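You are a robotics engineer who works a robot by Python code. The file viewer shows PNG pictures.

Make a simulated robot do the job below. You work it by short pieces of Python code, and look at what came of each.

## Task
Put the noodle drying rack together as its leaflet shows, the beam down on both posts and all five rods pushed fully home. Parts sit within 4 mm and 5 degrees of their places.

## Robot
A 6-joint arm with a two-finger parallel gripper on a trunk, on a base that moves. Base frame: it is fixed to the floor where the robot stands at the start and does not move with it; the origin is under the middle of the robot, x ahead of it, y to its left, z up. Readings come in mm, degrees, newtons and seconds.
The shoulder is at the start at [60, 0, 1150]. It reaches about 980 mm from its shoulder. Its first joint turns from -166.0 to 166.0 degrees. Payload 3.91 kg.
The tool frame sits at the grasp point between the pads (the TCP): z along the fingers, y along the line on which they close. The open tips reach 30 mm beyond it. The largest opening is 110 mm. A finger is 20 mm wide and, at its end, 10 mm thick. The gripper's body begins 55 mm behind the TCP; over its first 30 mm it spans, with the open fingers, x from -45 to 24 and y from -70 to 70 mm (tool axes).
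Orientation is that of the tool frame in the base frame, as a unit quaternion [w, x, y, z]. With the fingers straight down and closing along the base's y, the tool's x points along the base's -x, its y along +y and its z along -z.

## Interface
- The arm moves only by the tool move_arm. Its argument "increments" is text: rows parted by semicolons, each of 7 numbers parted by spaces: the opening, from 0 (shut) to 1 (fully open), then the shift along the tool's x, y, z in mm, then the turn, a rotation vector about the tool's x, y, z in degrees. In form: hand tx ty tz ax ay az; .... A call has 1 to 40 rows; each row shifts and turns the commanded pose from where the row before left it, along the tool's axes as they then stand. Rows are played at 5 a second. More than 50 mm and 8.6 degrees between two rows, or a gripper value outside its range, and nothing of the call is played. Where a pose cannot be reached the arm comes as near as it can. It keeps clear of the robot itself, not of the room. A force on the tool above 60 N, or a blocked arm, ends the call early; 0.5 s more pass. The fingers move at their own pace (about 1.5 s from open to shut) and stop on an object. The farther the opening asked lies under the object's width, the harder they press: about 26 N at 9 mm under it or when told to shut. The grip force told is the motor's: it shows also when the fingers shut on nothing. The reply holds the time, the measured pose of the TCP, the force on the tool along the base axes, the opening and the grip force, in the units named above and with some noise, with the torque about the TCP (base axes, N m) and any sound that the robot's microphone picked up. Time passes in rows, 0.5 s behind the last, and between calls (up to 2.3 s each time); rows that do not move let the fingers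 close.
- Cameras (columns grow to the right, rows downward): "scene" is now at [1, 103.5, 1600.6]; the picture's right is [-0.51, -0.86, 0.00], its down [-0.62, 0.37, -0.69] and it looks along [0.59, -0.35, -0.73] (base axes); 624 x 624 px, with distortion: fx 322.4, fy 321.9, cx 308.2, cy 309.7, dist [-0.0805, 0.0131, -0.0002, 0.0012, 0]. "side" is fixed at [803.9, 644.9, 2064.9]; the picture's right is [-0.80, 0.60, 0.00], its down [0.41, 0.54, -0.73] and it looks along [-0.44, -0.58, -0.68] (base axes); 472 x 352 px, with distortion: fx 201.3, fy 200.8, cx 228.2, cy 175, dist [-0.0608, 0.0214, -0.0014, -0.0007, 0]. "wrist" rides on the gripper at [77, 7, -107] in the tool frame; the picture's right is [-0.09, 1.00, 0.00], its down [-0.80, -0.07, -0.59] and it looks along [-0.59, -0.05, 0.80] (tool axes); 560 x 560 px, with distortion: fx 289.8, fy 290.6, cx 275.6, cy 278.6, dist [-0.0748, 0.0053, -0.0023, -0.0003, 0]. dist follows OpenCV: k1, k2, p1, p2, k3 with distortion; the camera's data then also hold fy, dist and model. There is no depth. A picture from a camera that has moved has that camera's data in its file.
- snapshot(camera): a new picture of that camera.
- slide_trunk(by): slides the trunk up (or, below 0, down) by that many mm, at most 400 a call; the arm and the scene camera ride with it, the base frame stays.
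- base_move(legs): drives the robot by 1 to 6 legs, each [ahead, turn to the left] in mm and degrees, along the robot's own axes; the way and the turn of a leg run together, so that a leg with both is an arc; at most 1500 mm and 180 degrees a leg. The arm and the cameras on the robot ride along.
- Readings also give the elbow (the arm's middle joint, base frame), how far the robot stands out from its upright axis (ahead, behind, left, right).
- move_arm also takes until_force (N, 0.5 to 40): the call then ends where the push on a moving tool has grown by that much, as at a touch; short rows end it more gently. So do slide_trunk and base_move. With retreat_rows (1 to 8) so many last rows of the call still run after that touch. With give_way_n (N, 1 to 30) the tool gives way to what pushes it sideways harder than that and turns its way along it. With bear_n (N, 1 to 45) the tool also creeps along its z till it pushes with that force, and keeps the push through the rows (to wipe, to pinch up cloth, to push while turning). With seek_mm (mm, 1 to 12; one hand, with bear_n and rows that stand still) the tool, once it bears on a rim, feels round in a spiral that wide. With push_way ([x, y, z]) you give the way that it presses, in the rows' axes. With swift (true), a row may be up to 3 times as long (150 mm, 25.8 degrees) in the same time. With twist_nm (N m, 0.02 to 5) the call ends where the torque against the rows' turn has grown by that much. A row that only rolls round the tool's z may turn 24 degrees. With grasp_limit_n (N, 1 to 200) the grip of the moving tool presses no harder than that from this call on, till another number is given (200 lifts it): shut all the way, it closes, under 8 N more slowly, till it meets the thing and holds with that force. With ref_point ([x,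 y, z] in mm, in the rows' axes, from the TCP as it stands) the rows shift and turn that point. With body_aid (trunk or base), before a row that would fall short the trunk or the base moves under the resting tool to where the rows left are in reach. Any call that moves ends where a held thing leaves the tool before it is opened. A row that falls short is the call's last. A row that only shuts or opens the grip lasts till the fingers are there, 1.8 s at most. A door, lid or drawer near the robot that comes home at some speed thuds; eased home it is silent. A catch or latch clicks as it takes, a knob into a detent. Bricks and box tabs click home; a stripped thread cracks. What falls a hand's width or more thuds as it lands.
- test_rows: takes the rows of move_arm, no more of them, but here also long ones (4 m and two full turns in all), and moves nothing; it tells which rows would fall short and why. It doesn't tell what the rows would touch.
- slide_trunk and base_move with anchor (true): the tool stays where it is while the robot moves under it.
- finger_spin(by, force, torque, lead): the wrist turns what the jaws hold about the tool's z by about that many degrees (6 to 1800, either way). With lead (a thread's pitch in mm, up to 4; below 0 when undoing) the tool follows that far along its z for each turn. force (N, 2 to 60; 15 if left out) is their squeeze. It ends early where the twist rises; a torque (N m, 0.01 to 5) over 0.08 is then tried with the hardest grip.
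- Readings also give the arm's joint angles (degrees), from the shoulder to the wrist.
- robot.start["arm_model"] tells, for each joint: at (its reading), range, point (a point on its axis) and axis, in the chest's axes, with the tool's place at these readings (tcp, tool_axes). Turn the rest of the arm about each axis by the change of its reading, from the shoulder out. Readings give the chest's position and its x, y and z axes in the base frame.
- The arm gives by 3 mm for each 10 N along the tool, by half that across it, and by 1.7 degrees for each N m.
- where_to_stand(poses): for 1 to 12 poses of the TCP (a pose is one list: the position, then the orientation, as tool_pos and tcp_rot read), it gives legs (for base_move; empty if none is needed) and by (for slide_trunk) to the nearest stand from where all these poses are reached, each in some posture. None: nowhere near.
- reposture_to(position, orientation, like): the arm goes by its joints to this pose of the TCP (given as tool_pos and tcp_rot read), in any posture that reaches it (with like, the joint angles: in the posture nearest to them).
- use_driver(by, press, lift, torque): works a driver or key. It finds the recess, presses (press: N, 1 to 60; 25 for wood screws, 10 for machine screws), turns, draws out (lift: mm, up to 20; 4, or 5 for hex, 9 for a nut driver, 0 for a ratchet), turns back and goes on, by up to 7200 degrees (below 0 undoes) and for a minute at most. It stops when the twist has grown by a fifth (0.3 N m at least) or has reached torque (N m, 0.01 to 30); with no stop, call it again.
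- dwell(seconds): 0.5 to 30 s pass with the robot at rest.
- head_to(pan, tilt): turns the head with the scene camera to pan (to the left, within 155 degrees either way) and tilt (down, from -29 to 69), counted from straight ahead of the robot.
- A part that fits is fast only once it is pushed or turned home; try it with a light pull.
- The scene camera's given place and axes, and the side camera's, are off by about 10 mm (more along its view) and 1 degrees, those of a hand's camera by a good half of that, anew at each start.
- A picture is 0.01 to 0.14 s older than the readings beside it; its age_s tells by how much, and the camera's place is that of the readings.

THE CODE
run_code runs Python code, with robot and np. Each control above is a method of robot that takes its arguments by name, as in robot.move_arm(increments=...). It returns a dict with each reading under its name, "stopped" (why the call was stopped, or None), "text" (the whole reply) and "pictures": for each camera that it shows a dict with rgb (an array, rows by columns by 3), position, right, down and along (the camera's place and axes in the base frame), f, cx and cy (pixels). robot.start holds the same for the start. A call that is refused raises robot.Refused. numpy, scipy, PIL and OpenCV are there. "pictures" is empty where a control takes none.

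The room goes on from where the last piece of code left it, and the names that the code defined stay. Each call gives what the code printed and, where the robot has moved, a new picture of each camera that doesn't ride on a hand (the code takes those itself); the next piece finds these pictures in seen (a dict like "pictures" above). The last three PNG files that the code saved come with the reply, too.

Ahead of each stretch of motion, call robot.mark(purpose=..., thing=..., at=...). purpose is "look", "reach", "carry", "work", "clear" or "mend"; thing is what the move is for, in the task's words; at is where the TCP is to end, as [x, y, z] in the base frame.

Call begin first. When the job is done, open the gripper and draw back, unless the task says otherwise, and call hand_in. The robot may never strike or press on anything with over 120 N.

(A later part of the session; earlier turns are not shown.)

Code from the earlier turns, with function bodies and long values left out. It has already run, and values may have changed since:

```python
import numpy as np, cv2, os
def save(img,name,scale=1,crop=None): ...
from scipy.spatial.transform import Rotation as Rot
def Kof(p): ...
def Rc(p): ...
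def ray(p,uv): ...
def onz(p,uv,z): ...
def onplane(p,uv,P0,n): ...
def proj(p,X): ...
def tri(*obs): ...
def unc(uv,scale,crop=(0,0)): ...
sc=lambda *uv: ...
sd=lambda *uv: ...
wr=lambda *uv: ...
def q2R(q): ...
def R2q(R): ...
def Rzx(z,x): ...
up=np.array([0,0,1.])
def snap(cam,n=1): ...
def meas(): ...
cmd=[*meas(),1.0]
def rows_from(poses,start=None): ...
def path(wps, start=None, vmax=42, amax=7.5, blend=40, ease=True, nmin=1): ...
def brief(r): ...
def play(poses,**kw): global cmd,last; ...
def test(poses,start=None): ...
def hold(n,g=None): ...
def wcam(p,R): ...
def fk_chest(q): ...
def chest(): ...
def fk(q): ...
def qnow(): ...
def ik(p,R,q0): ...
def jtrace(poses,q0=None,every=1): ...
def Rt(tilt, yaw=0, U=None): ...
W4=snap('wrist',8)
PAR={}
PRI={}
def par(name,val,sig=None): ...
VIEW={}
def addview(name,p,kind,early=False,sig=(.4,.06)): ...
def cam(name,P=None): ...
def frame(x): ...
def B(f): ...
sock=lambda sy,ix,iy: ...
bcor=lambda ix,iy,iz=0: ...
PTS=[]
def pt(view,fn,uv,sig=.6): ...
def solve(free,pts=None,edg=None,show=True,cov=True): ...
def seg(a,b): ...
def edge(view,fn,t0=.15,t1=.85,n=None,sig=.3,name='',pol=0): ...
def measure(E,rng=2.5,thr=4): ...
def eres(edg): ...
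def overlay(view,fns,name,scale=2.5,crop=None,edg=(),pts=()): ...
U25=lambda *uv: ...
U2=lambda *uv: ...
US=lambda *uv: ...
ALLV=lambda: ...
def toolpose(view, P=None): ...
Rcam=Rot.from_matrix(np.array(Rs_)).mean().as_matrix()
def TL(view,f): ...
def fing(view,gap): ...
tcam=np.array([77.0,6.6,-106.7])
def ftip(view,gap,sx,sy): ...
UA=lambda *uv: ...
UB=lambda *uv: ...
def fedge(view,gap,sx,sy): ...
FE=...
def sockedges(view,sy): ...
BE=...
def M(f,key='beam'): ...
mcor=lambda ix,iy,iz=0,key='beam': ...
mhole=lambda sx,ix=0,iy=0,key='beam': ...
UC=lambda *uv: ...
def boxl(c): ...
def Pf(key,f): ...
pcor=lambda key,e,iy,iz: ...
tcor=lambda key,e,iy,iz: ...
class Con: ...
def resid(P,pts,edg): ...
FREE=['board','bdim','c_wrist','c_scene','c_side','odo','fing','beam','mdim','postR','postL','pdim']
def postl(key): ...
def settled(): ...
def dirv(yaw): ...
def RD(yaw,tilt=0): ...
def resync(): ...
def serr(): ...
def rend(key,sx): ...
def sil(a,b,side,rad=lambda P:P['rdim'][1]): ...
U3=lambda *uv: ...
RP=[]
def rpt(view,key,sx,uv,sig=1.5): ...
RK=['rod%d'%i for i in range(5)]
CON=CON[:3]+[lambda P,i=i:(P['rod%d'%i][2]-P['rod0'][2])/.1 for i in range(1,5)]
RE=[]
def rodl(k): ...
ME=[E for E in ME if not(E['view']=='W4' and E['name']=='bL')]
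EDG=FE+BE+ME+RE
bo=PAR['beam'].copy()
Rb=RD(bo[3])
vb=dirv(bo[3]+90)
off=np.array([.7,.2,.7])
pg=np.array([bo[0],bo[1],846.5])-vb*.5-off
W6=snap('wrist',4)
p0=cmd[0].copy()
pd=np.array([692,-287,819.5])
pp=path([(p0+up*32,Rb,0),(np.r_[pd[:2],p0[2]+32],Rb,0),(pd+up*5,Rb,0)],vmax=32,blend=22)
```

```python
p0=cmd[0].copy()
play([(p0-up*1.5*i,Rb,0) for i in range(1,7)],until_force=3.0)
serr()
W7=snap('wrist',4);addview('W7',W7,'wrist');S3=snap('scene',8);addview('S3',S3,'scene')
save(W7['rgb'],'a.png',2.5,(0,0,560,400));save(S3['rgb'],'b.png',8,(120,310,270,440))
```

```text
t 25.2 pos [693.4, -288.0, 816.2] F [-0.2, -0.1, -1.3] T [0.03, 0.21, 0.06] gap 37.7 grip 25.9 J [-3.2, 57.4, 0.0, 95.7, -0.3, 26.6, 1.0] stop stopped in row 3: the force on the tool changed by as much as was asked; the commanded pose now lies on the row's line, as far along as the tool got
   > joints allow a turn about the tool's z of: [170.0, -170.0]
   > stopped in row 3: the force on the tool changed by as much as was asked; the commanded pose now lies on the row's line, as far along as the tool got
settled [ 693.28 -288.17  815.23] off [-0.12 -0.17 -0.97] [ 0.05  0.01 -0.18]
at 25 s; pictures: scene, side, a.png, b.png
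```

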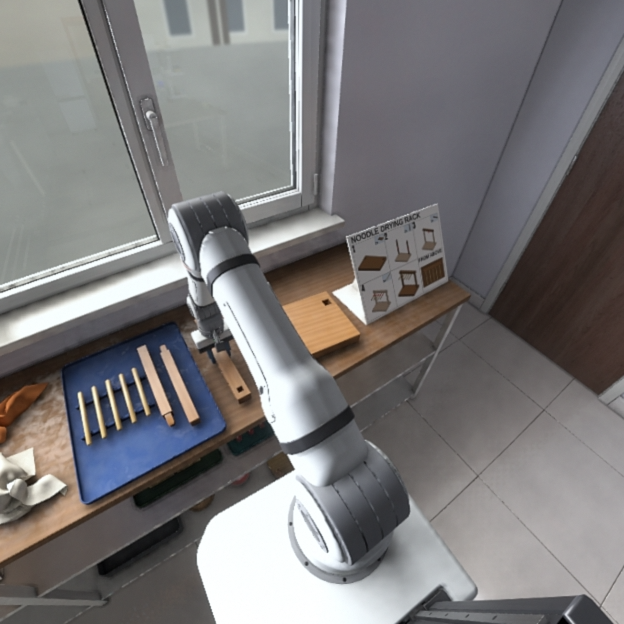

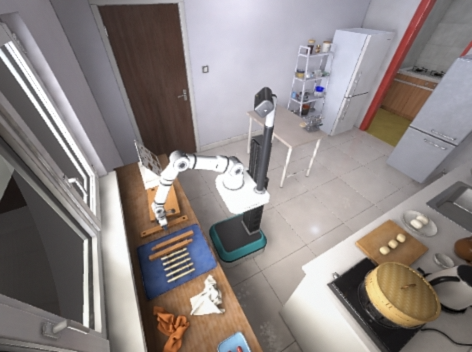

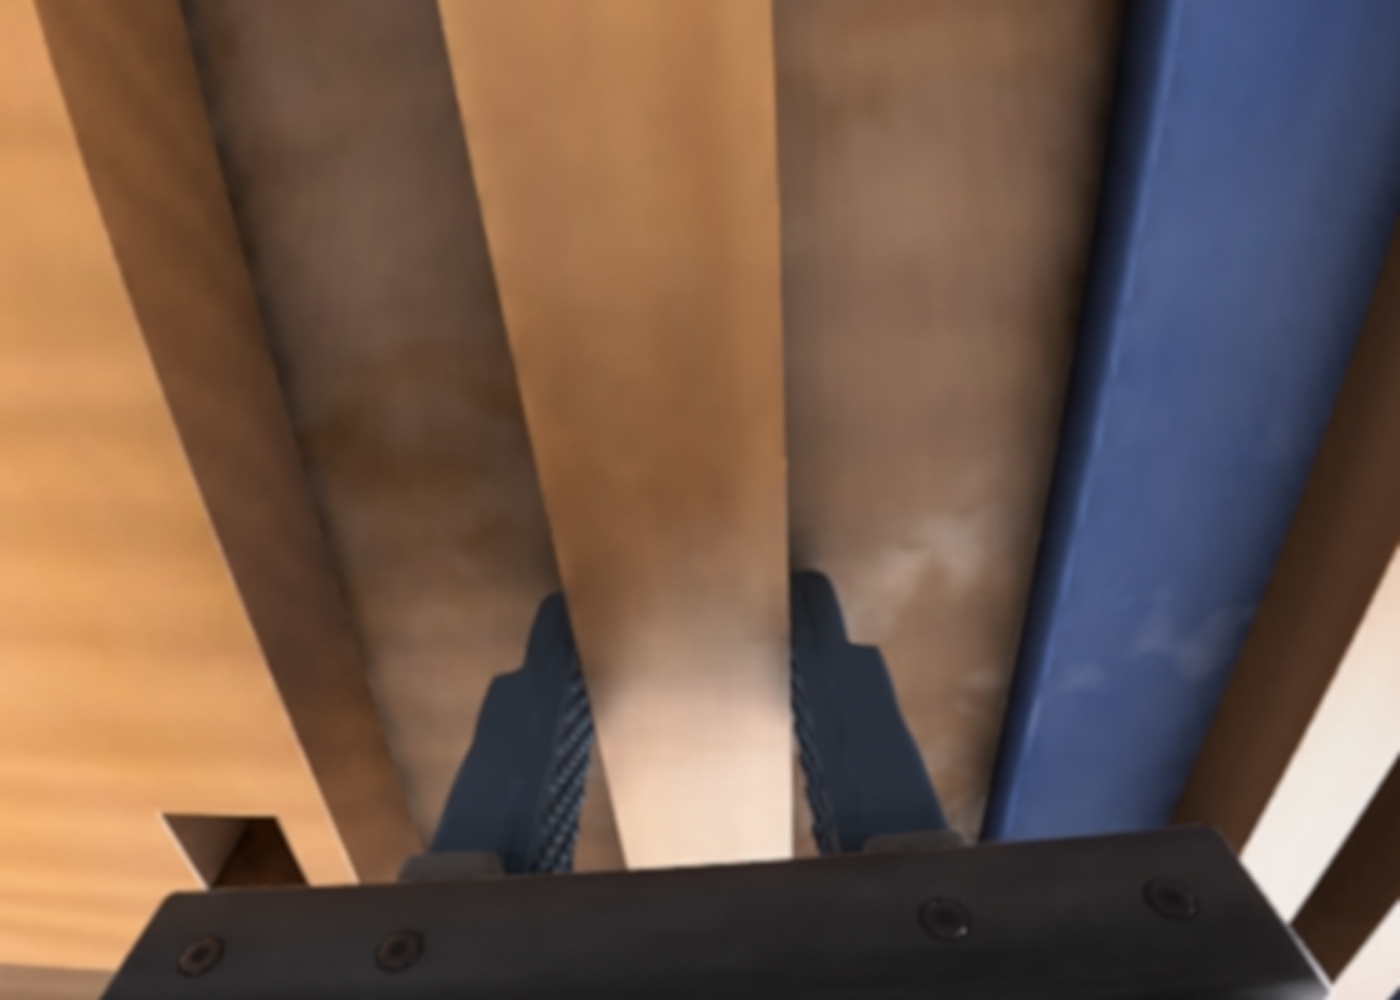

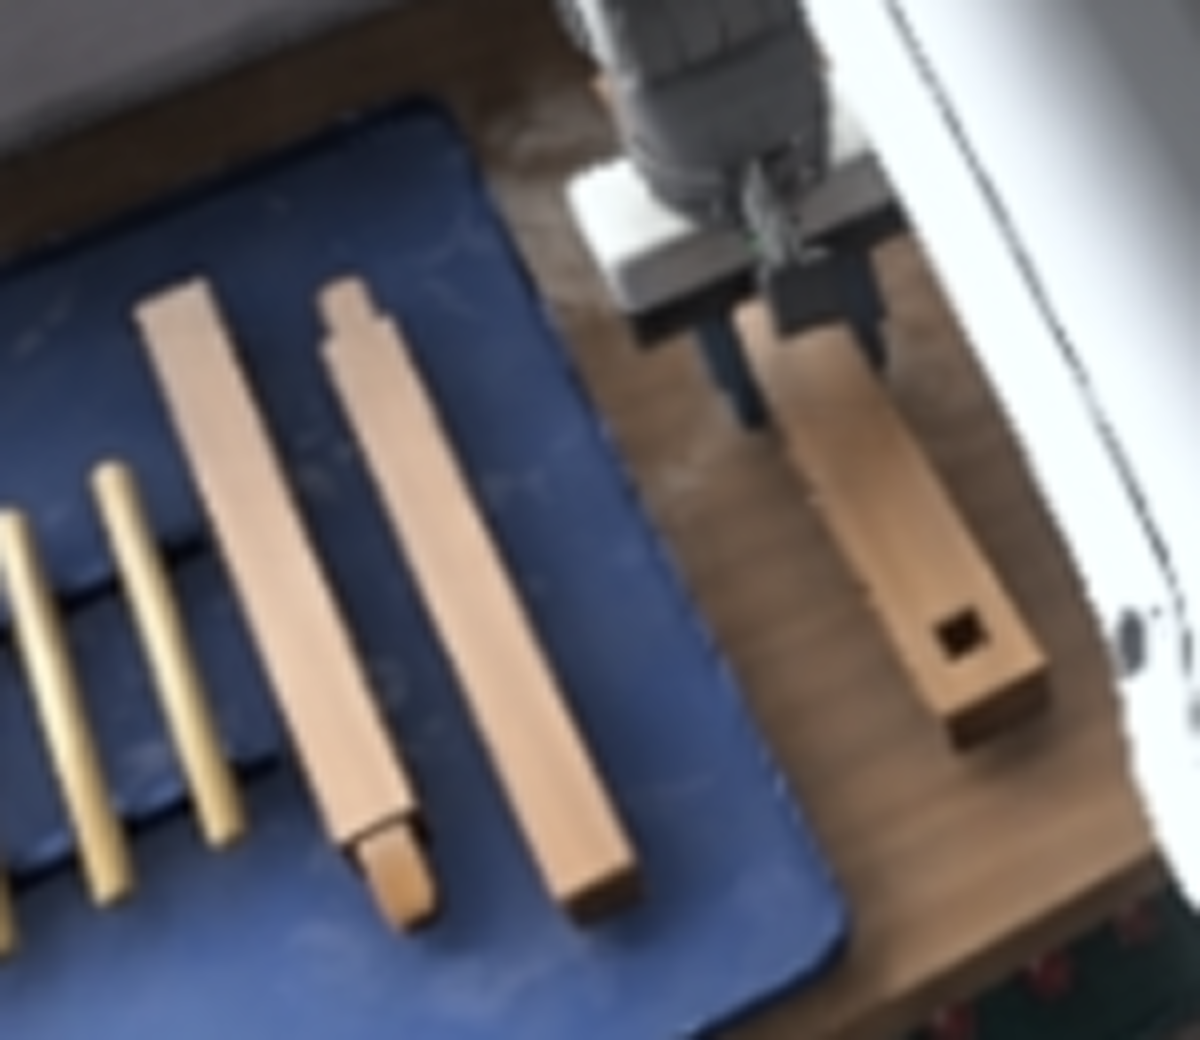

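```python
CON=[lambda P:(P['postR'][2]-P['postL'][2])/.05,lambda P:(P['beam'][2]-P['mdim'][2]-P['postR'][2]-P['pdim'][1])/.1]+CON[3:]
X=[edge('W7',seg(bcor(-1,1),bcor(1,1)),.4,.8,name='bdL'),edge('W7',seg(bcor(-1,1,1),bcor(1,1,1)),.35,.75,name='bdlow'),edge('W7',seg(sock(1,-1,-1),sock(1,-1,1)),.2,.8,name='s0'),edge('W7',seg(sock(1,-1,1),sock(1,1,1)),.15,.6,name='s1'),edge('W7',seg(sock(1,-1,-1),sock(1,1,-1)),.15,.6,name='s3'),
 edge('W7',seg(pcor('postR',0,-1,1),pcor('postR',1,-1,1)),.62,.85,name='pR'),edge('W7',seg(pcor('postR',0,-1,-1),pcor('postR',1,-1,-1)),.55,.85,name='pRlow'),edge('W7',seg(pcor('postR',0,1,1),pcor('postR',1,1,1)),.8,.92,name='pR2')]
for E in X:measure(E,6,2)
overlay('W7',boxl(bcor)+postl('postR'),'a.png',2.5,edg=X)
eres(X)
def place_R(kind,th,yaw):
    # post upright; hand points along yaw, th below level; 'b': camera below, 'a': camera above
    R=RD(yaw,90-th)
    return R if kind=='b' else R@np.diag([-1,-1,1.])
byaw=PAR['board'][3];sR=sock(-1,0,0)(PAR);sL=sock(1,0,0)(PAR);print(sR,sL)
def allik(p,R):
    out=[]
    az=-np.degrees(np.arctan2(p[1]+200,p[0]-140))-12.3
    for j5 in(-120,-60,0,60,120):
        for j6 in(-50,50):
            q,e=ik(p,R,np.array([az,45,95,j5,j6,0.]));q=(q+180)%360-180
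            if e<.5 and q[2]>0 and not any(np.abs(q-o).max()<1 for o in out):out.append(q)
    return out
for th in(30,40):
    print('th',th)
    print('pick R b',allik(np.array([690,-146,818]),RD(-9.3,-th)),'a',allik(np.array([690,-146,818]),RD(-9.3,-th)@np.diag([-1,-1,1.])))
    print('pick L a',allik(np.array([730,-95,818]),RD(-8.7,th)))
    for kind in 'ba':print('place R',kind,allik(sR+up*130,place_R(kind,th,byaw-90)))
    print('place L a left',allik(sL+up*130,place_R('a',th,byaw-90)),'front',allik(sL+up*130,place_R('a',th,byaw)))
```

```text
W7 bdL 20 -1.43 0.19 | W7 bdlow 20 2.35 2.75 | W7 s0 9 -2.51 0.14 | W7 s1 5 -1.26 0.05 | W7 s3 5 -1.60 0.06 | W7 pR 20 0.46 0.19 | W7 pRlow 20 -0.97 0.16 | W7 pR2 14 2.09 0.12 | 
[ 627.16 -675.41  815.77] [ 705.57 -395.71  815.77]
th 30
pick R b [array([ -15.49,   69.29,   71.1 , -173.36,  -69.12, -171.51]), array([-15.48,  69.29,  71.13,   6.65,  69.1 ,   8.48])] a [array([ -15.49,   69.26,   71.15, -173.35,  -69.1 ,    8.49]), array([ -15.48,   69.26,   71.18,    6.65,   69.08, -171.52])]
pick L a [array([ -26.01,   56.94,  105.52, -133.27,   15.21,  153.95]), array([-26.02,  56.94, 105.55,  46.63, -15.23, -25.94])]
place R b [array([ 17.43,  59.44,  83.6 ,  98.96, -58.26, -43.28]), array([ 17.45,  59.44,  83.59, -81.04,  58.26, 136.7 ])]
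place R a [array([ 17.44,  59.45,  83.59, -81.04,  58.26, -43.28]), array([ 17.42,  59.45,  83.6 ,  98.95, -58.27, 136.74])]
place L a left [array([ -9.87,  59.24,  84.11, -61.5 ,  73.58, -37.27]), array([ -9.89,  59.24,  84.11, 118.5 , -73.58, 142.74])] front [array([  8.36,  45.56, 123.08, 174.26,  48.71,   1.29]), array([   8.38,   45.56,  123.1 ,   -5.77,  -48.73, -178.7 ])]
th 40
pick R b [array([ -14.95,   75.41,   60.52, -172.3 ,  -83.49, -171.65]), array([-14.94,  75.4 ,  60.55,   7.71,  83.46,   8.33])] a [array([ -14.96,   75.38,   60.58, -172.29,  -83.46,    8.34]), array([ -14.95,   75.37,   60.61,    7.71,   83.44, -171.67])]
pick L a [array([-27.36,  58.31, 109.33,  32.24, -29.07, -10.23]), array([ -27.36,   58.32,  109.3 , -147.71,   29.05,  169.72])]
place R b [array([ 19.26,  56.85,  83.31, 108.78, -51.1 , -52.32]), array([ 19.28,  56.85,  83.3 , -71.21,  51.09, 127.66])]
place R a [array([ 19.27,  56.86,  83.3 , -71.21,  51.09, -52.32]), array([ 19.25,  56.86,  83.31, 108.77, -51.1 , 127.7 ])]
place L a left [array([ -8.  ,  55.63,  86.2 , -55.51,  65.67, -41.66]), array([ -8.02,  55.63,  86.2 , 124.49, -65.67, 138.35])] front [array([  8.13,  42.43, 120.52, 173.33,  33.06,   2.53]), array([   8.15,   42.43,  120.54,   -6.71,  -33.08, -177.45])]
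at 25 s; pictures: a.png
```

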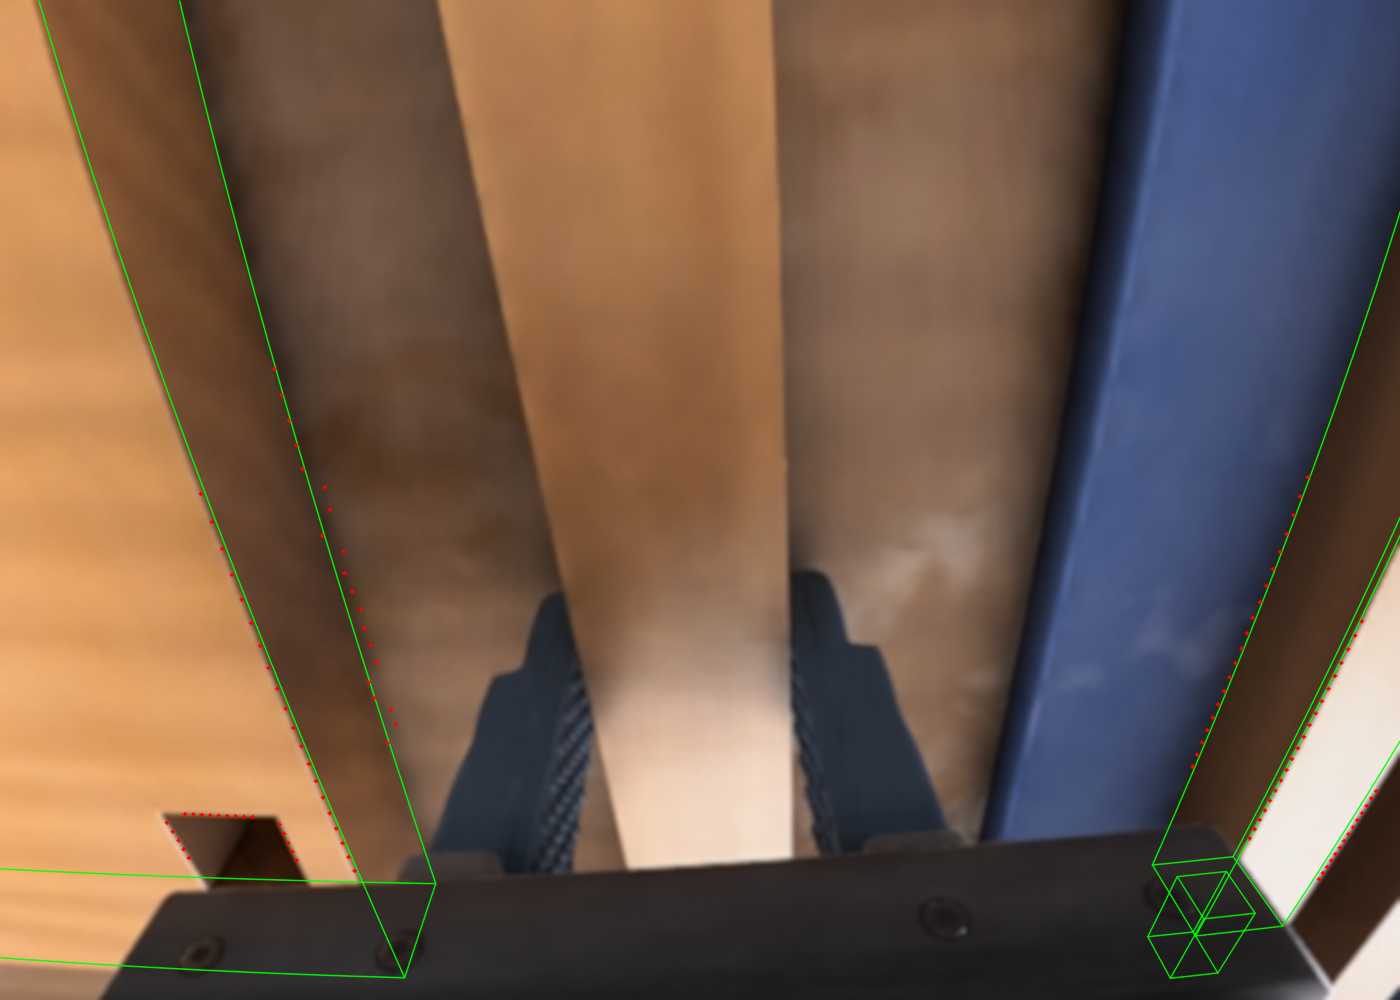

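```python
X7=[E for E in X if E['name']!='bdlow']
ME=[E for E in ME if E['name'] not in('bdlow',)]
UD=lambda *uv:unc(uv,8,(120,310))
for fn,uv in [(pcor('postR',0,1,1),(561,903)),(pcor('postR',0,-1,1),(637,861)),(pcor('postR',1,-1,1),(392,314)),(pcor('postR',1,1,1),(320,346)),(pcor('postL',0,-1,1),(133,310)),(pcor('postL',0,1,1),(204,277)),(pcor('postL',1,-1,1),(335,846)),(pcor('postL',1,1,1),(414,806))]:pt('S3',fn,UD(*uv),.4)
X3=[edge('S3',seg(pcor(k,0,iy,1),pcor(k,1,iy,1)),.05,.95,name=k) for k in('postR','postL') for iy in(-1,1)]
X6=[edge('W6',seg(pcor('postR',0,-1,1),pcor('postR',1,-1,1)),.35,.7,name='pR'),edge('W6',seg(pcor('postL',0,-1,1),pcor('postL',1,-1,1)),.45,.85,name='pL')]
for E in X3+X6:measure(E,2.5,3)
EDG=FE+BE+ME+RE+X7+X3+X6
solve(FREE+RK+['rdim']+ALLV(),PTS+RP,EDG,show=2);eres(X7+X3+X6)
```

```text
rms 0.63
board [ 667.06 -535.85  815.95  -15.7 ] +- [0.66 0.43 0.76 0.08]
bdim [145.27  12.87 170.83  50.05 170.61  30.93] +- [0.19 0.05 0.29 0.22 0.22 1.15]
c_wrist [ 0.73 -3.93 -1.22 -0.38 -0.17  0.43] +- [0.22 0.36 0.8  0.07 0.07 0.06]
c_scene [-0.82 10.34  3.93  0.78  0.55 -0.95] +- [3.12 4.68 2.2  0.25 0.17 0.15]
c_side [-0.56 -0.37  0.43  0.11 -0.34 -0.1 ] +- [8.71 8.75 8.99 0.33 0.31 0.42]
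odo [ 0.12  1.18 -0.03] +- [1.56 1.72 0.15]
fing [10.06 29.92  1.92] +- [0.1  0.49 0.28]
beam [ 721.74 -121.44  841.37   -9.51] +- [0.98 0.32 0.89 0.1 ]
mdim [171.24  19.2   30.04   9.  ] +- [0.86 0.08 0.36 2.  ]
postR [ 553.74 -123.48  798.33   -9.31] +- [0.95 0.42 0.86 0.1 ]
postL [ 875.01 -118.25  798.33  171.16] +- [1.07 0.46 0.86 0.12]
pdim [260.06  12.99  29.6    8.05] +- [0.97 0.06 0.41 0.23]
rod0 [731.5  -53.77 805.18  -9.34] +- [0.93 0.52 1.26 0.25]
rod1 [736.99 -16.53 805.19  -9.66] +- [0.93 0.65 1.27 0.23]
rod2 [743.37  20.71 805.18  -9.49] +- [0.99 0.82 1.27 0.25]
rod3 [748.94  59.52 805.18 -10.51] +- [1.45 1.03 1.27 0.39]
rod4 [756.66  96.9  805.18  -9.91] +- [1.67 1.42 1.27 0.78]
rdim [83.1   5.73] +- [0.52 0.08]
v_W0 [ 0.03  0.1  -0.1  -0.02 -0.    0.  ] +- [0.39 0.4  0.4  0.06 0.06 0.06]
v_S0 [ 0.02  0.04  0.02 -0.02  0.01 -0.01] +- [0.39 0.4  0.4  0.05 0.05 0.06]
v_W1 [0.08 0.08 0.04 0.   0.01 0.02] +- [0.37 0.37 0.39 0.05 0.05 0.06]
v_W2 [-0.04  0.01 -0.04 -0.   -0.    0.  ] +- [0.37 0.38 0.39 0.06 0.05 0.06]
v_W3 [ 0.1  -0.31  0.08  0.03  0.02 -0.01] +- [0.32 0.34 0.36 0.05 0.05 0.05]
v_W4 [-0.1   1.79 -0.17 -0.06 -0.03 -0.03] +- [0.29 0.5  0.29 0.07 0.05 0.05]
v_S2 [ 0.01  0.03 -0.03 -0.    0.   -0.  ] +- [0.39 0.39 0.4  0.05 0.04 0.06]
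v_D1 [-0. -0.  0.  0. -0. -0.] +- [0.01 0.01 0.01 0.   0.   0.  ]
v_W5 [ 0.17 -0.07 -0.08  0.02 -0.02  0.03] +- [0.31 0.35 0.31 0.06 0.05 0.06]
v_W6 [-0.35 -0.03  0.1  -0.    0.   -0.03] +- [0.31 0.37 0.34 0.06 0.06 0.06]
v_W7 [ 0.08 -0.45  0.11  0.01  0.02  0.  ] +- [0.31 0.38 0.29 0.06 0.05 0.06]
v_S3 [-0.02 -0.05  0.01  0.02 -0.01  0.01] +- [0.39 0.39 0.4  0.05 0.04 0.06]
W7 bdL 20 0.01 0.08 | W7 s0 9 -0.03 0.13 | W7 s1 5 0.05 0.07 | W7 s3 5 -0.08 0.06 | W7 pR 20 -0.18 0.10 | W7 pRlow 20 0.14 0.17 | W7 pR2 14 0.04 0.04 | S3 postR 20 -0.04 0.05 | S3 postR 20 0.28 0.06 | S3 postL 20 -0.09 0.05 | S3 postL 20 0.22 0.06 | W6 pR 18 -0.01 0.13 | W6 pL 16 -0.02 0.22 |
at 25 s; pictures: none, as the robot has not moved
```

```python
for k in VIEW:
    if VIEW[k]['kind']=='wrist':PRI['v_'+k]=(np.zeros(6),np.array([.7]*3+[.1]*3))
def est():
    a,b=settled();m=meas()
    return (a+m[0])/2,Rot.from_matrix([b,m[1]]).mean().as_matrix()
cmd[0],cmd[1]=est();Rb=cmd[1].copy()
beam_rel=dict(tcp_pick=np.array([719.6,-121.9,846.5]),tcp_put=cmd[0].copy());print(beam_rel)
def fmt(p):return [round(float(x),1) for x in p]
TH=35;DG=118
po=PAR['postR'];ax=dirv(po[3]);RgR=RD(po[3],-TH)
pgR=po[:3]+ax*(DG+20.3*np.tan(np.radians(TH)))+up*20.3
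print(pgR,proj(wcam(pgR,RgR),[po[:3]+up*12.5,po[:3]-ax*15]))
p0=cmd[0].copy()
robot.mark(purpose='clear',thing='beam',at=fmt(p0+up*45))
play([(p0,Rb,.5),(p0,Rb,.5)]+path([(p0+up*30,Rb,.5)],start=(p0,Rb,.5),vmax=20,ease=False)[:0])
robot.mark(purpose='reach',thing='first post',at=fmt(pgR))
pp=path([(p0+up*62,Rb,.5),(pgR+up*75,RgR,.42),(pgR+up*45,RgR,.42)],blend=25)
jtrace(pp,every=2);play(pp);serr()
W8=snap('wrist',6);addview('W8',W8,'wrist',sig=(.7,.1))
overlay('W8',postl('postR')+postl('postL'),'a.png',2.5)
```

```text
{'tcp_pick': array([ 719.6, -121.9,  846.5]), 'tcp_put': array([ 693.34, -288.09,  815.72])}
[ 684.22 -144.87  818.63] [[259.36  12.45]
 [259.9    6.84]]
t 26.1 pos [693.0, -286.6, 815.5] F [-0.7, -0.2, 0.1] T [-0.01, -0.02, -0.01] gap 54.8 grip 0.1 J [-3.2, 57.4, 0.0, 95.7, -0.3, 26.6, 1.0] stop None
   > mean force: [-0.1, -0.09, -0.29]
   > joints allow a turn about the tool's z of: [170.0, -170.0]
   err [-0.34  1.49 -0.22] [-0.02 -0.    0.09]
0 [ 693.34 -288.09  829.82] [-3.19 55.9  96.01 -0.4  27.83  1.11] e0.0 dq1
2 [ 692.29 -271.67  879.5 ] [-4.78 51.18 95.34 -0.05 37.27  2.32] e0.0 dq7
4 [ 688.58 -213.3   886.03] [-9.98 55.56 85.66  2.55 56.83  5.53] e0.0 dq10
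6 [ 684.91 -155.77  891.24] [-14.51  61.91  74.34   6.34  75.62   8.24] e0.0 dq9
8 [ 684.22 -144.87  863.63] [-15.31  66.34  70.67   7.22  77.44   8.58] e0.0 dq1
t 28.4 pos [682.1, -146.2, 864.3] F [-0.1, 0.8, 0.6] T [-0.03, -0.02, 0.02] gap 46.8 grip 0.1 J [-15.2, 65.9, 0.0, 71.5, 7.2, 77.0, 8.4] stop None
   > joints allow a turn about the tool's z of: [160.0, -180.0]
   err [-2.12 -1.33  0.67] [-0.03  0.02  0.06]
settled [ 682.41 -145.31  864.83] off [-1.8  -0.44  1.2 ] [ 0.05 -0.01 -0.  ]
at 28 s; pictures: scene, side, a.png
```

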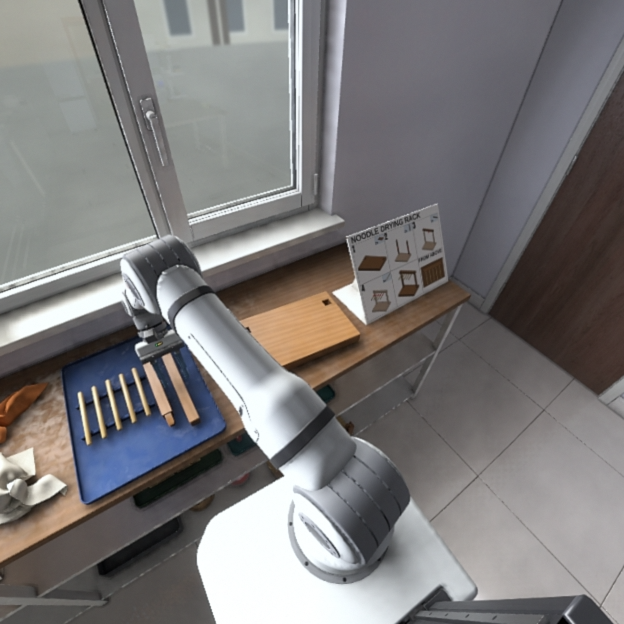

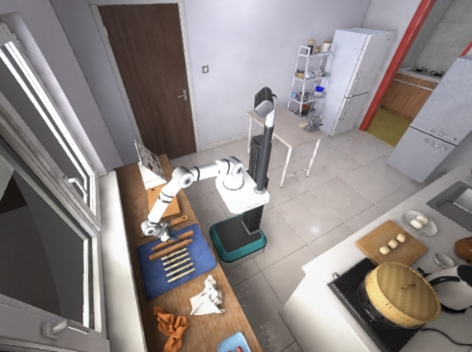

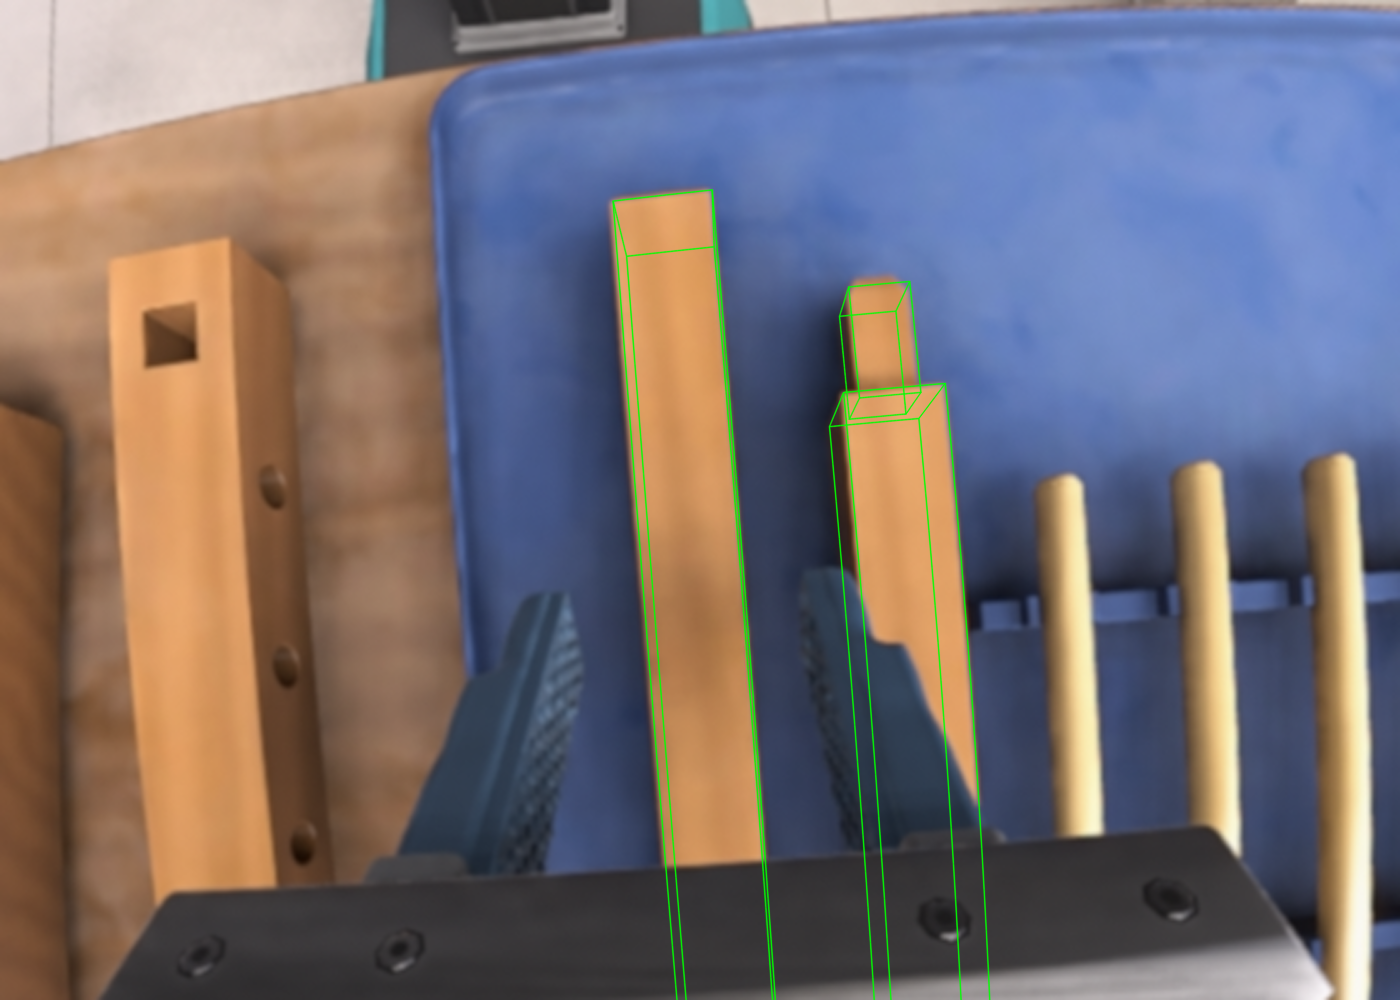

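```python
par('beam2',[695.3,-288,810.5,-9.8])
par('hdim',[50,15,6.2],[5,2,1])  # pitch, depth under top, radius
def rhole(i,key,dx=0,dz=0):
    def g(P):
        o,R=frame(P[key]);return o+R@np.array([i*P['hdim'][0]+dx,P['mdim'][1],-P['hdim'][1]+dz])
    return g
def circ(i,key,a0=0,a1=360):
    def f(P,t,c):
        o,R=frame(P[key]);a=np.radians(a0+(a1-a0)*t);r=P['hdim'][2]
        return o+np.stack([i*P['hdim'][0]+r*np.cos(a),P['mdim'][1]+0*a,-P['hdim'][1]+r*np.sin(a)],1)@R.T
    return f
K2='beam2'
P2=[]
for fn,uv in [(mcor(-1,-1,0,K2),(109,259)),(mcor(-1,1,0,K2),(230,238)),(mcor(-1,1,1,K2),(289,286)),(mhole(-1,-1,-1,K2),(143,311)),(mhole(-1,-1,1,K2),(196,302)),(mhole(-1,1,1,K2),(197,360)),(mhole(-1,1,-1,K2),(145,369)),(rhole(-2,K2),(273,486)),(rhole(-1,K2),(286,666)),(rhole(0,K2),(303,843))]:P2.append(('W8',fn,np.array(U25(*uv)),.6))
for fn,uv in [(mhole(-1,0,0,K2),(962,634)),(mcor(-1,1,0,K2),(947,715)),(mcor(-1,-1,0,K2),(1048,662))]:P2.append(('S3',fn,np.array(UD(*uv)),.4))
solve([K2,'hdim'],P2,[],show=False)
def holeedges(view,sx,key):
    c=[mhole(sx,-1,-1,key),mhole(sx,-1,1,key),mhole(sx,1,1,key),mhole(sx,1,-1,key)]
    return [edge(view,seg(c[i],c[(i+1)%4]),.25,.75,name='h%d'%i) for i in range(4)]
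X8=holeedges('W8',-1,K2)+[edge('W8',seg(mcor(-1,-1,0,K2),mcor(1,-1,0,K2)),.03,.5,name='bR'),edge('W8',seg(mcor(-1,1,0,K2),mcor(1,1,0,K2)),.03,.5,name='bL'),edge('W8',seg(mcor(-1,1,0,K2),mcor(-1,-1,0,K2)),.1,.9,name='bend'),
 edge('W7',seg(mcor(-1,-1,0,K2),mcor(1,-1,0,K2)),.25,.45,name='bR'),edge('W7',seg(mcor(-1,1,0,K2),mcor(1,1,0,K2)),.25,.45,name='bL'),
 edge('W8',seg(pcor('postR',0,-1,1),pcor('postR',1,-1,1)),.03,.6,name='pR1'),edge('W8',seg(pcor('postR',0,1,1),pcor('postR',1,1,1)),.03,.6,name='pR2'),edge('W8',seg(pcor('postR',0,1,1),pcor('postR',0,-1,1)),name='pRe'),
 edge('W8',seg(pcor('postL',0,-1,1),pcor('postL',1,-1,1)),.65,.97,name='pL1'),edge('W8',seg(pcor('postL',0,1,1),pcor('postL',1,1,1)),.84,.97,name='pL2'),
 edge('W8',seg(tcor('postL',0,-1,1),tcor('postL',1,-1,1)),.2,.75,name='t1'),edge('W8',seg(tcor('postL',0,1,1),tcor('postL',1,1,1)),.2,.75,name='t2'),edge('W8',seg(pcor('postL',1,1,1),pcor('postL',1,-1,1)),.83,.93,name='sh')]
for E in X8:measure(E,3,3)
for i in(0,1,2):
    for sd_ in(-1,1):X8.append(edge('W8',sil(rend('rod%d'%i,-1),rend('rod%d'%i,1),sd_),.06,.5,name='r%d'%i,sig=.6));measure(X8[-1],3)
CON.append(lambda P:(P['beam'][2]-P['beam2'][2]-30.9)/.7)
PTS+=P2;EDG+=X8;FREE+=[K2,'hdim']
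solve(FREE+RK+['rdim']+ALLV(),PTS+RP,EDG,show=1);eres(X8);print(PAR['v_W8'])
overlay('W8',boxl(lambda ix,iy,iz:mcor(ix,iy,iz,K2))+[circ(i,K2) for i in(-2,-1,0)],'a.png',5,(20,80,200,370),edg=X8)
save(W8['rgb'],'b.png',8,(230,60,400,180))
```

```text
rms 0.59
board [ 667.48 -535.77  815.72  -15.68] +- [0.7  0.54 0.85 0.1 ]
bdim [145.2   12.87 170.78  50.06 170.52  30.97] +- [0.24 0.05 0.36 0.23 0.27 1.17]
c_wrist [ 0.59 -3.98 -0.73 -0.38 -0.11  0.44] +- [0.24 0.36 0.81 0.08 0.08 0.08]
c_scene [-2.14 10.91  5.97  0.79  0.58 -0.96] +- [2.75 3.9  2.2  0.21 0.16 0.13]
c_side [-0.47 -0.62  1.55  0.11 -0.37 -0.14] +- [8.71 8.75 9.07 0.33 0.31 0.42]
odo [-0.03  0.79 -0.04] +- [1.6  1.81 0.15]
fing [10.02 29.91  1.74] +- [0.1  0.48 0.29]
beam [ 721.55 -121.59  841.34   -9.51] +- [0.93 0.41 0.9  0.11]
mdim [170.18  19.12  29.83   8.23] +- [0.3  0.07 0.31 0.07]
postR [ 554.11 -123.6   798.43   -9.29] +- [0.64 0.46 0.9  0.1 ]
postL [ 874.42 -118.39  798.43  171.21] +- [0.93 0.54 0.9  0.11]
pdim [259.19  13.06  29.54   8.09] +- [0.85 0.04 0.36 0.07]
beam2 [ 693.24 -287.88  810.36   -9.63] +- [0.65 0.42 0.92 0.13]
hdim [52.12 14.79  6.2 ] +- [0.25 0.45 1.  ]
rod0 [731.31 -54.13 805.55  -9.3 ] +- [0.96 0.59 1.24 0.23]
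rod1 [736.74 -17.05 805.56  -9.58] +- [0.97 0.71 1.25 0.21]
rod2 [742.99  19.91 805.55  -9.41] +- [1.05 0.87 1.25 0.23]
rod3 [748.49  58.62 805.55 -10.52] +- [1.48 1.07 1.25 0.4 ]
rod4 [756.16  96.   805.55  -9.95] +- [1.71 1.43 1.25 0.78]
rdim [82.84  5.73] +- [0.52 0.06]
W8 h0 3 0.07 0.05 | W8 h1 4 -0.04 0.18 | W8 h2 3 -0.07 0.04 | W8 h3 4 0.01 0.08 | W8 bR 20 -0.04 0.08 | W8 bL 20 0.01 0.06 | W8 bend 13 0.06 0.11 | W7 bR 6 0.06 0.06 | W7 bL 20 -0.05 0.18 | W8 pR1 20 -0.15 0.09 | W8 pR2 20 0.15 0.11 | W8 pRe 9 0.00 0.07 | W8 pL1 20 -0.14 0.09 | W8 pL2 17 0.09 0.10 | W8 t1 8 0.05 0.06 | W8 t2 8 0.03 0.06 | W8 sh 3 -0.02 0.05 | W8 r0 20 0.10 0.12 | W8 r0 15 0.21 1.17 | W8 r1 20 -0.27 0.12 | W8 r1 18 0.51 1.19 | W8 r2 20 0.29 0.12 | W8 r2 15 -0.63 0.07 | 
[ 0.13 -0.19  0.89  0.05  0.07  0.05]
at 28 s; pictures: a.png, b.png
```

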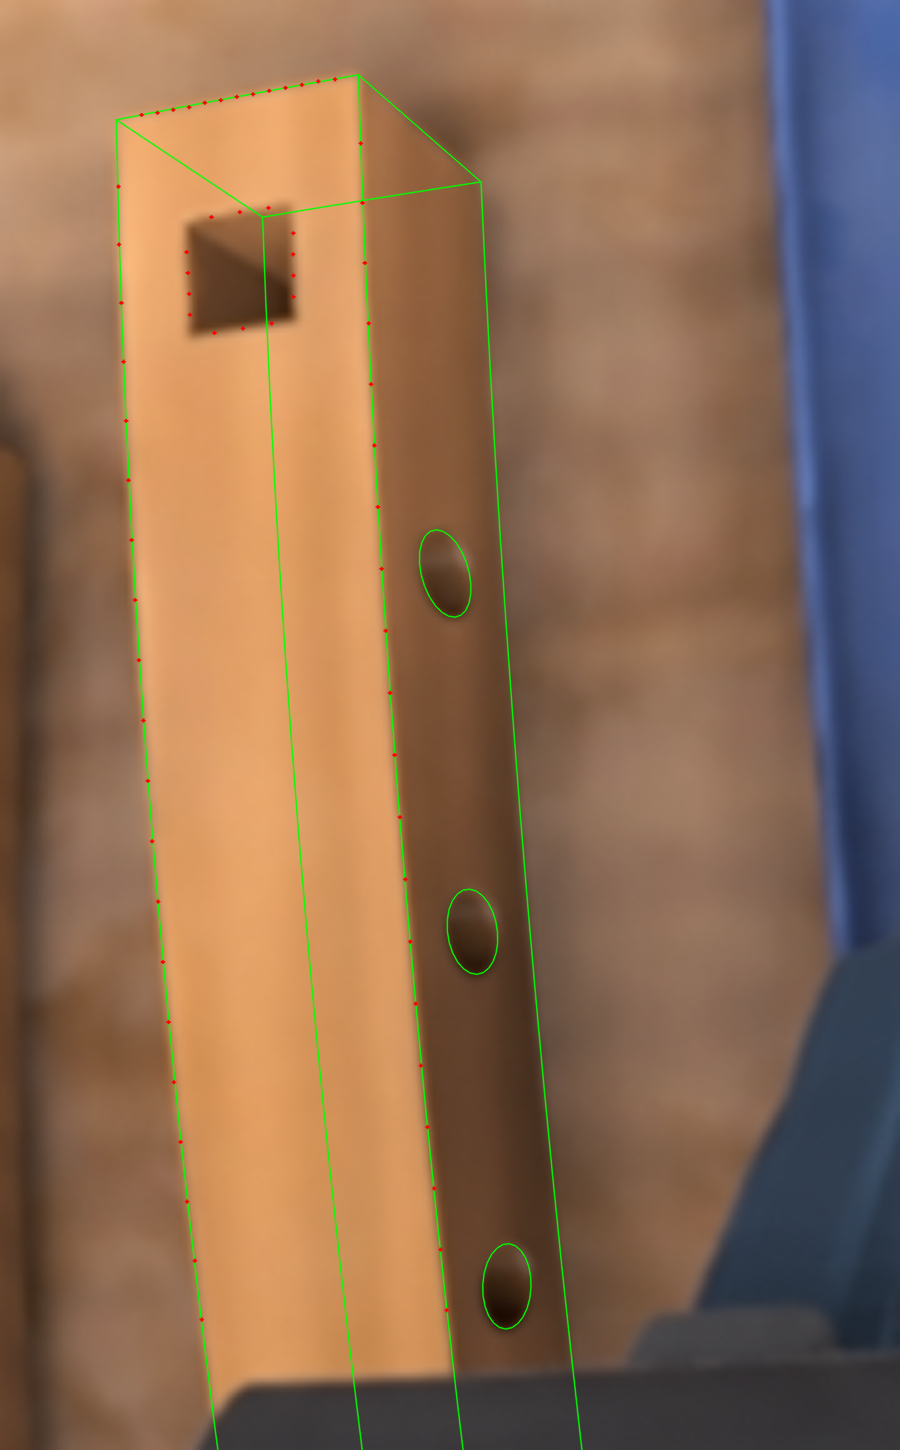

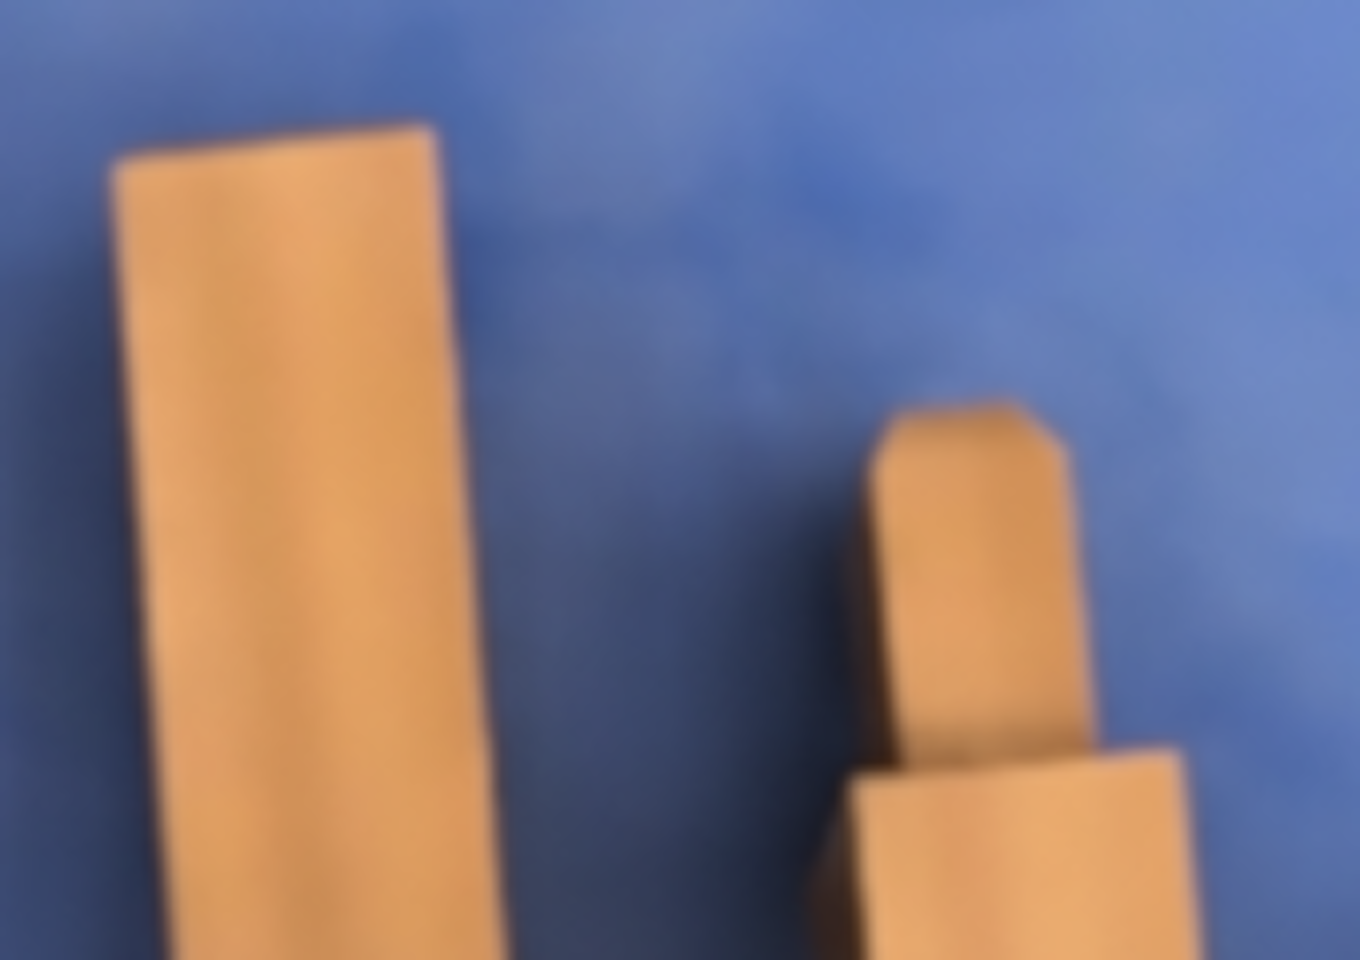

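```python
def viewtool(view):
    # tool pose as refined by the fit
    c=cam(view);d=PAR['c_wrist'];R=Rc(c)@Rot.from_rotvec(np.radians(d[3:])).as_matrix().T
    o=c['position']-R@d[:3];Rt_=R@Rcam.T
    return o-Rt_@tcam,Rt_
a,b=viewtool('W8');print(a,est()[0],fk(qnow())[0])
cmd[0]=(a*2+est()[0])/3;cmd[1]=est()[1]
po=PAR['postR'].copy();ax=dirv(po[3]);RgR=RD(po[3],-TH)
pgR=po[:3]+ax*(DG+20.0*np.tan(np.radians(TH)))+up*20.0
pp=path([(pgR,RgR,0.38)],vmax=22)
pp+=[(pgR,RgR,0.38),(pgR,RgR,0.0),(pgR,RgR,0.0)]
play(pp);serr()
W9=snap('wrist',6);addview('W9',W9,'wrist',sig=(.7,.1))
overlay('W9',postl('postR')+postl('postL'),'a.png',2.5)
```

```text
[ 682.21 -145.01  863.91] [ 682.26 -145.75  864.56] [ 681.74 -146.1   864.66]
t 30.7 pos [685.2, -143.7, 817.8] F [-0.8, -0.6, 1.1] T [0.0, 0.01, 0.0] gap 25.5 grip 26.3 J [-15.3, 71.4, 0.0, 67.7, 7.4, 75.3, 8.2] stop None
   > mean force: [-0.26, -0.21, 0.58]
   > joints allow a turn about the tool's z of: [160.0, -180.0]
   err [ 0.82  1.2  -0.63] [ 0.15 -0.1  -0.14]
settled [ 685.15 -144.57  818.62] off [0.77 0.33 0.19] [ 0.06  0.01 -0.13]
at 31 s; pictures: scene, side, a.png
```

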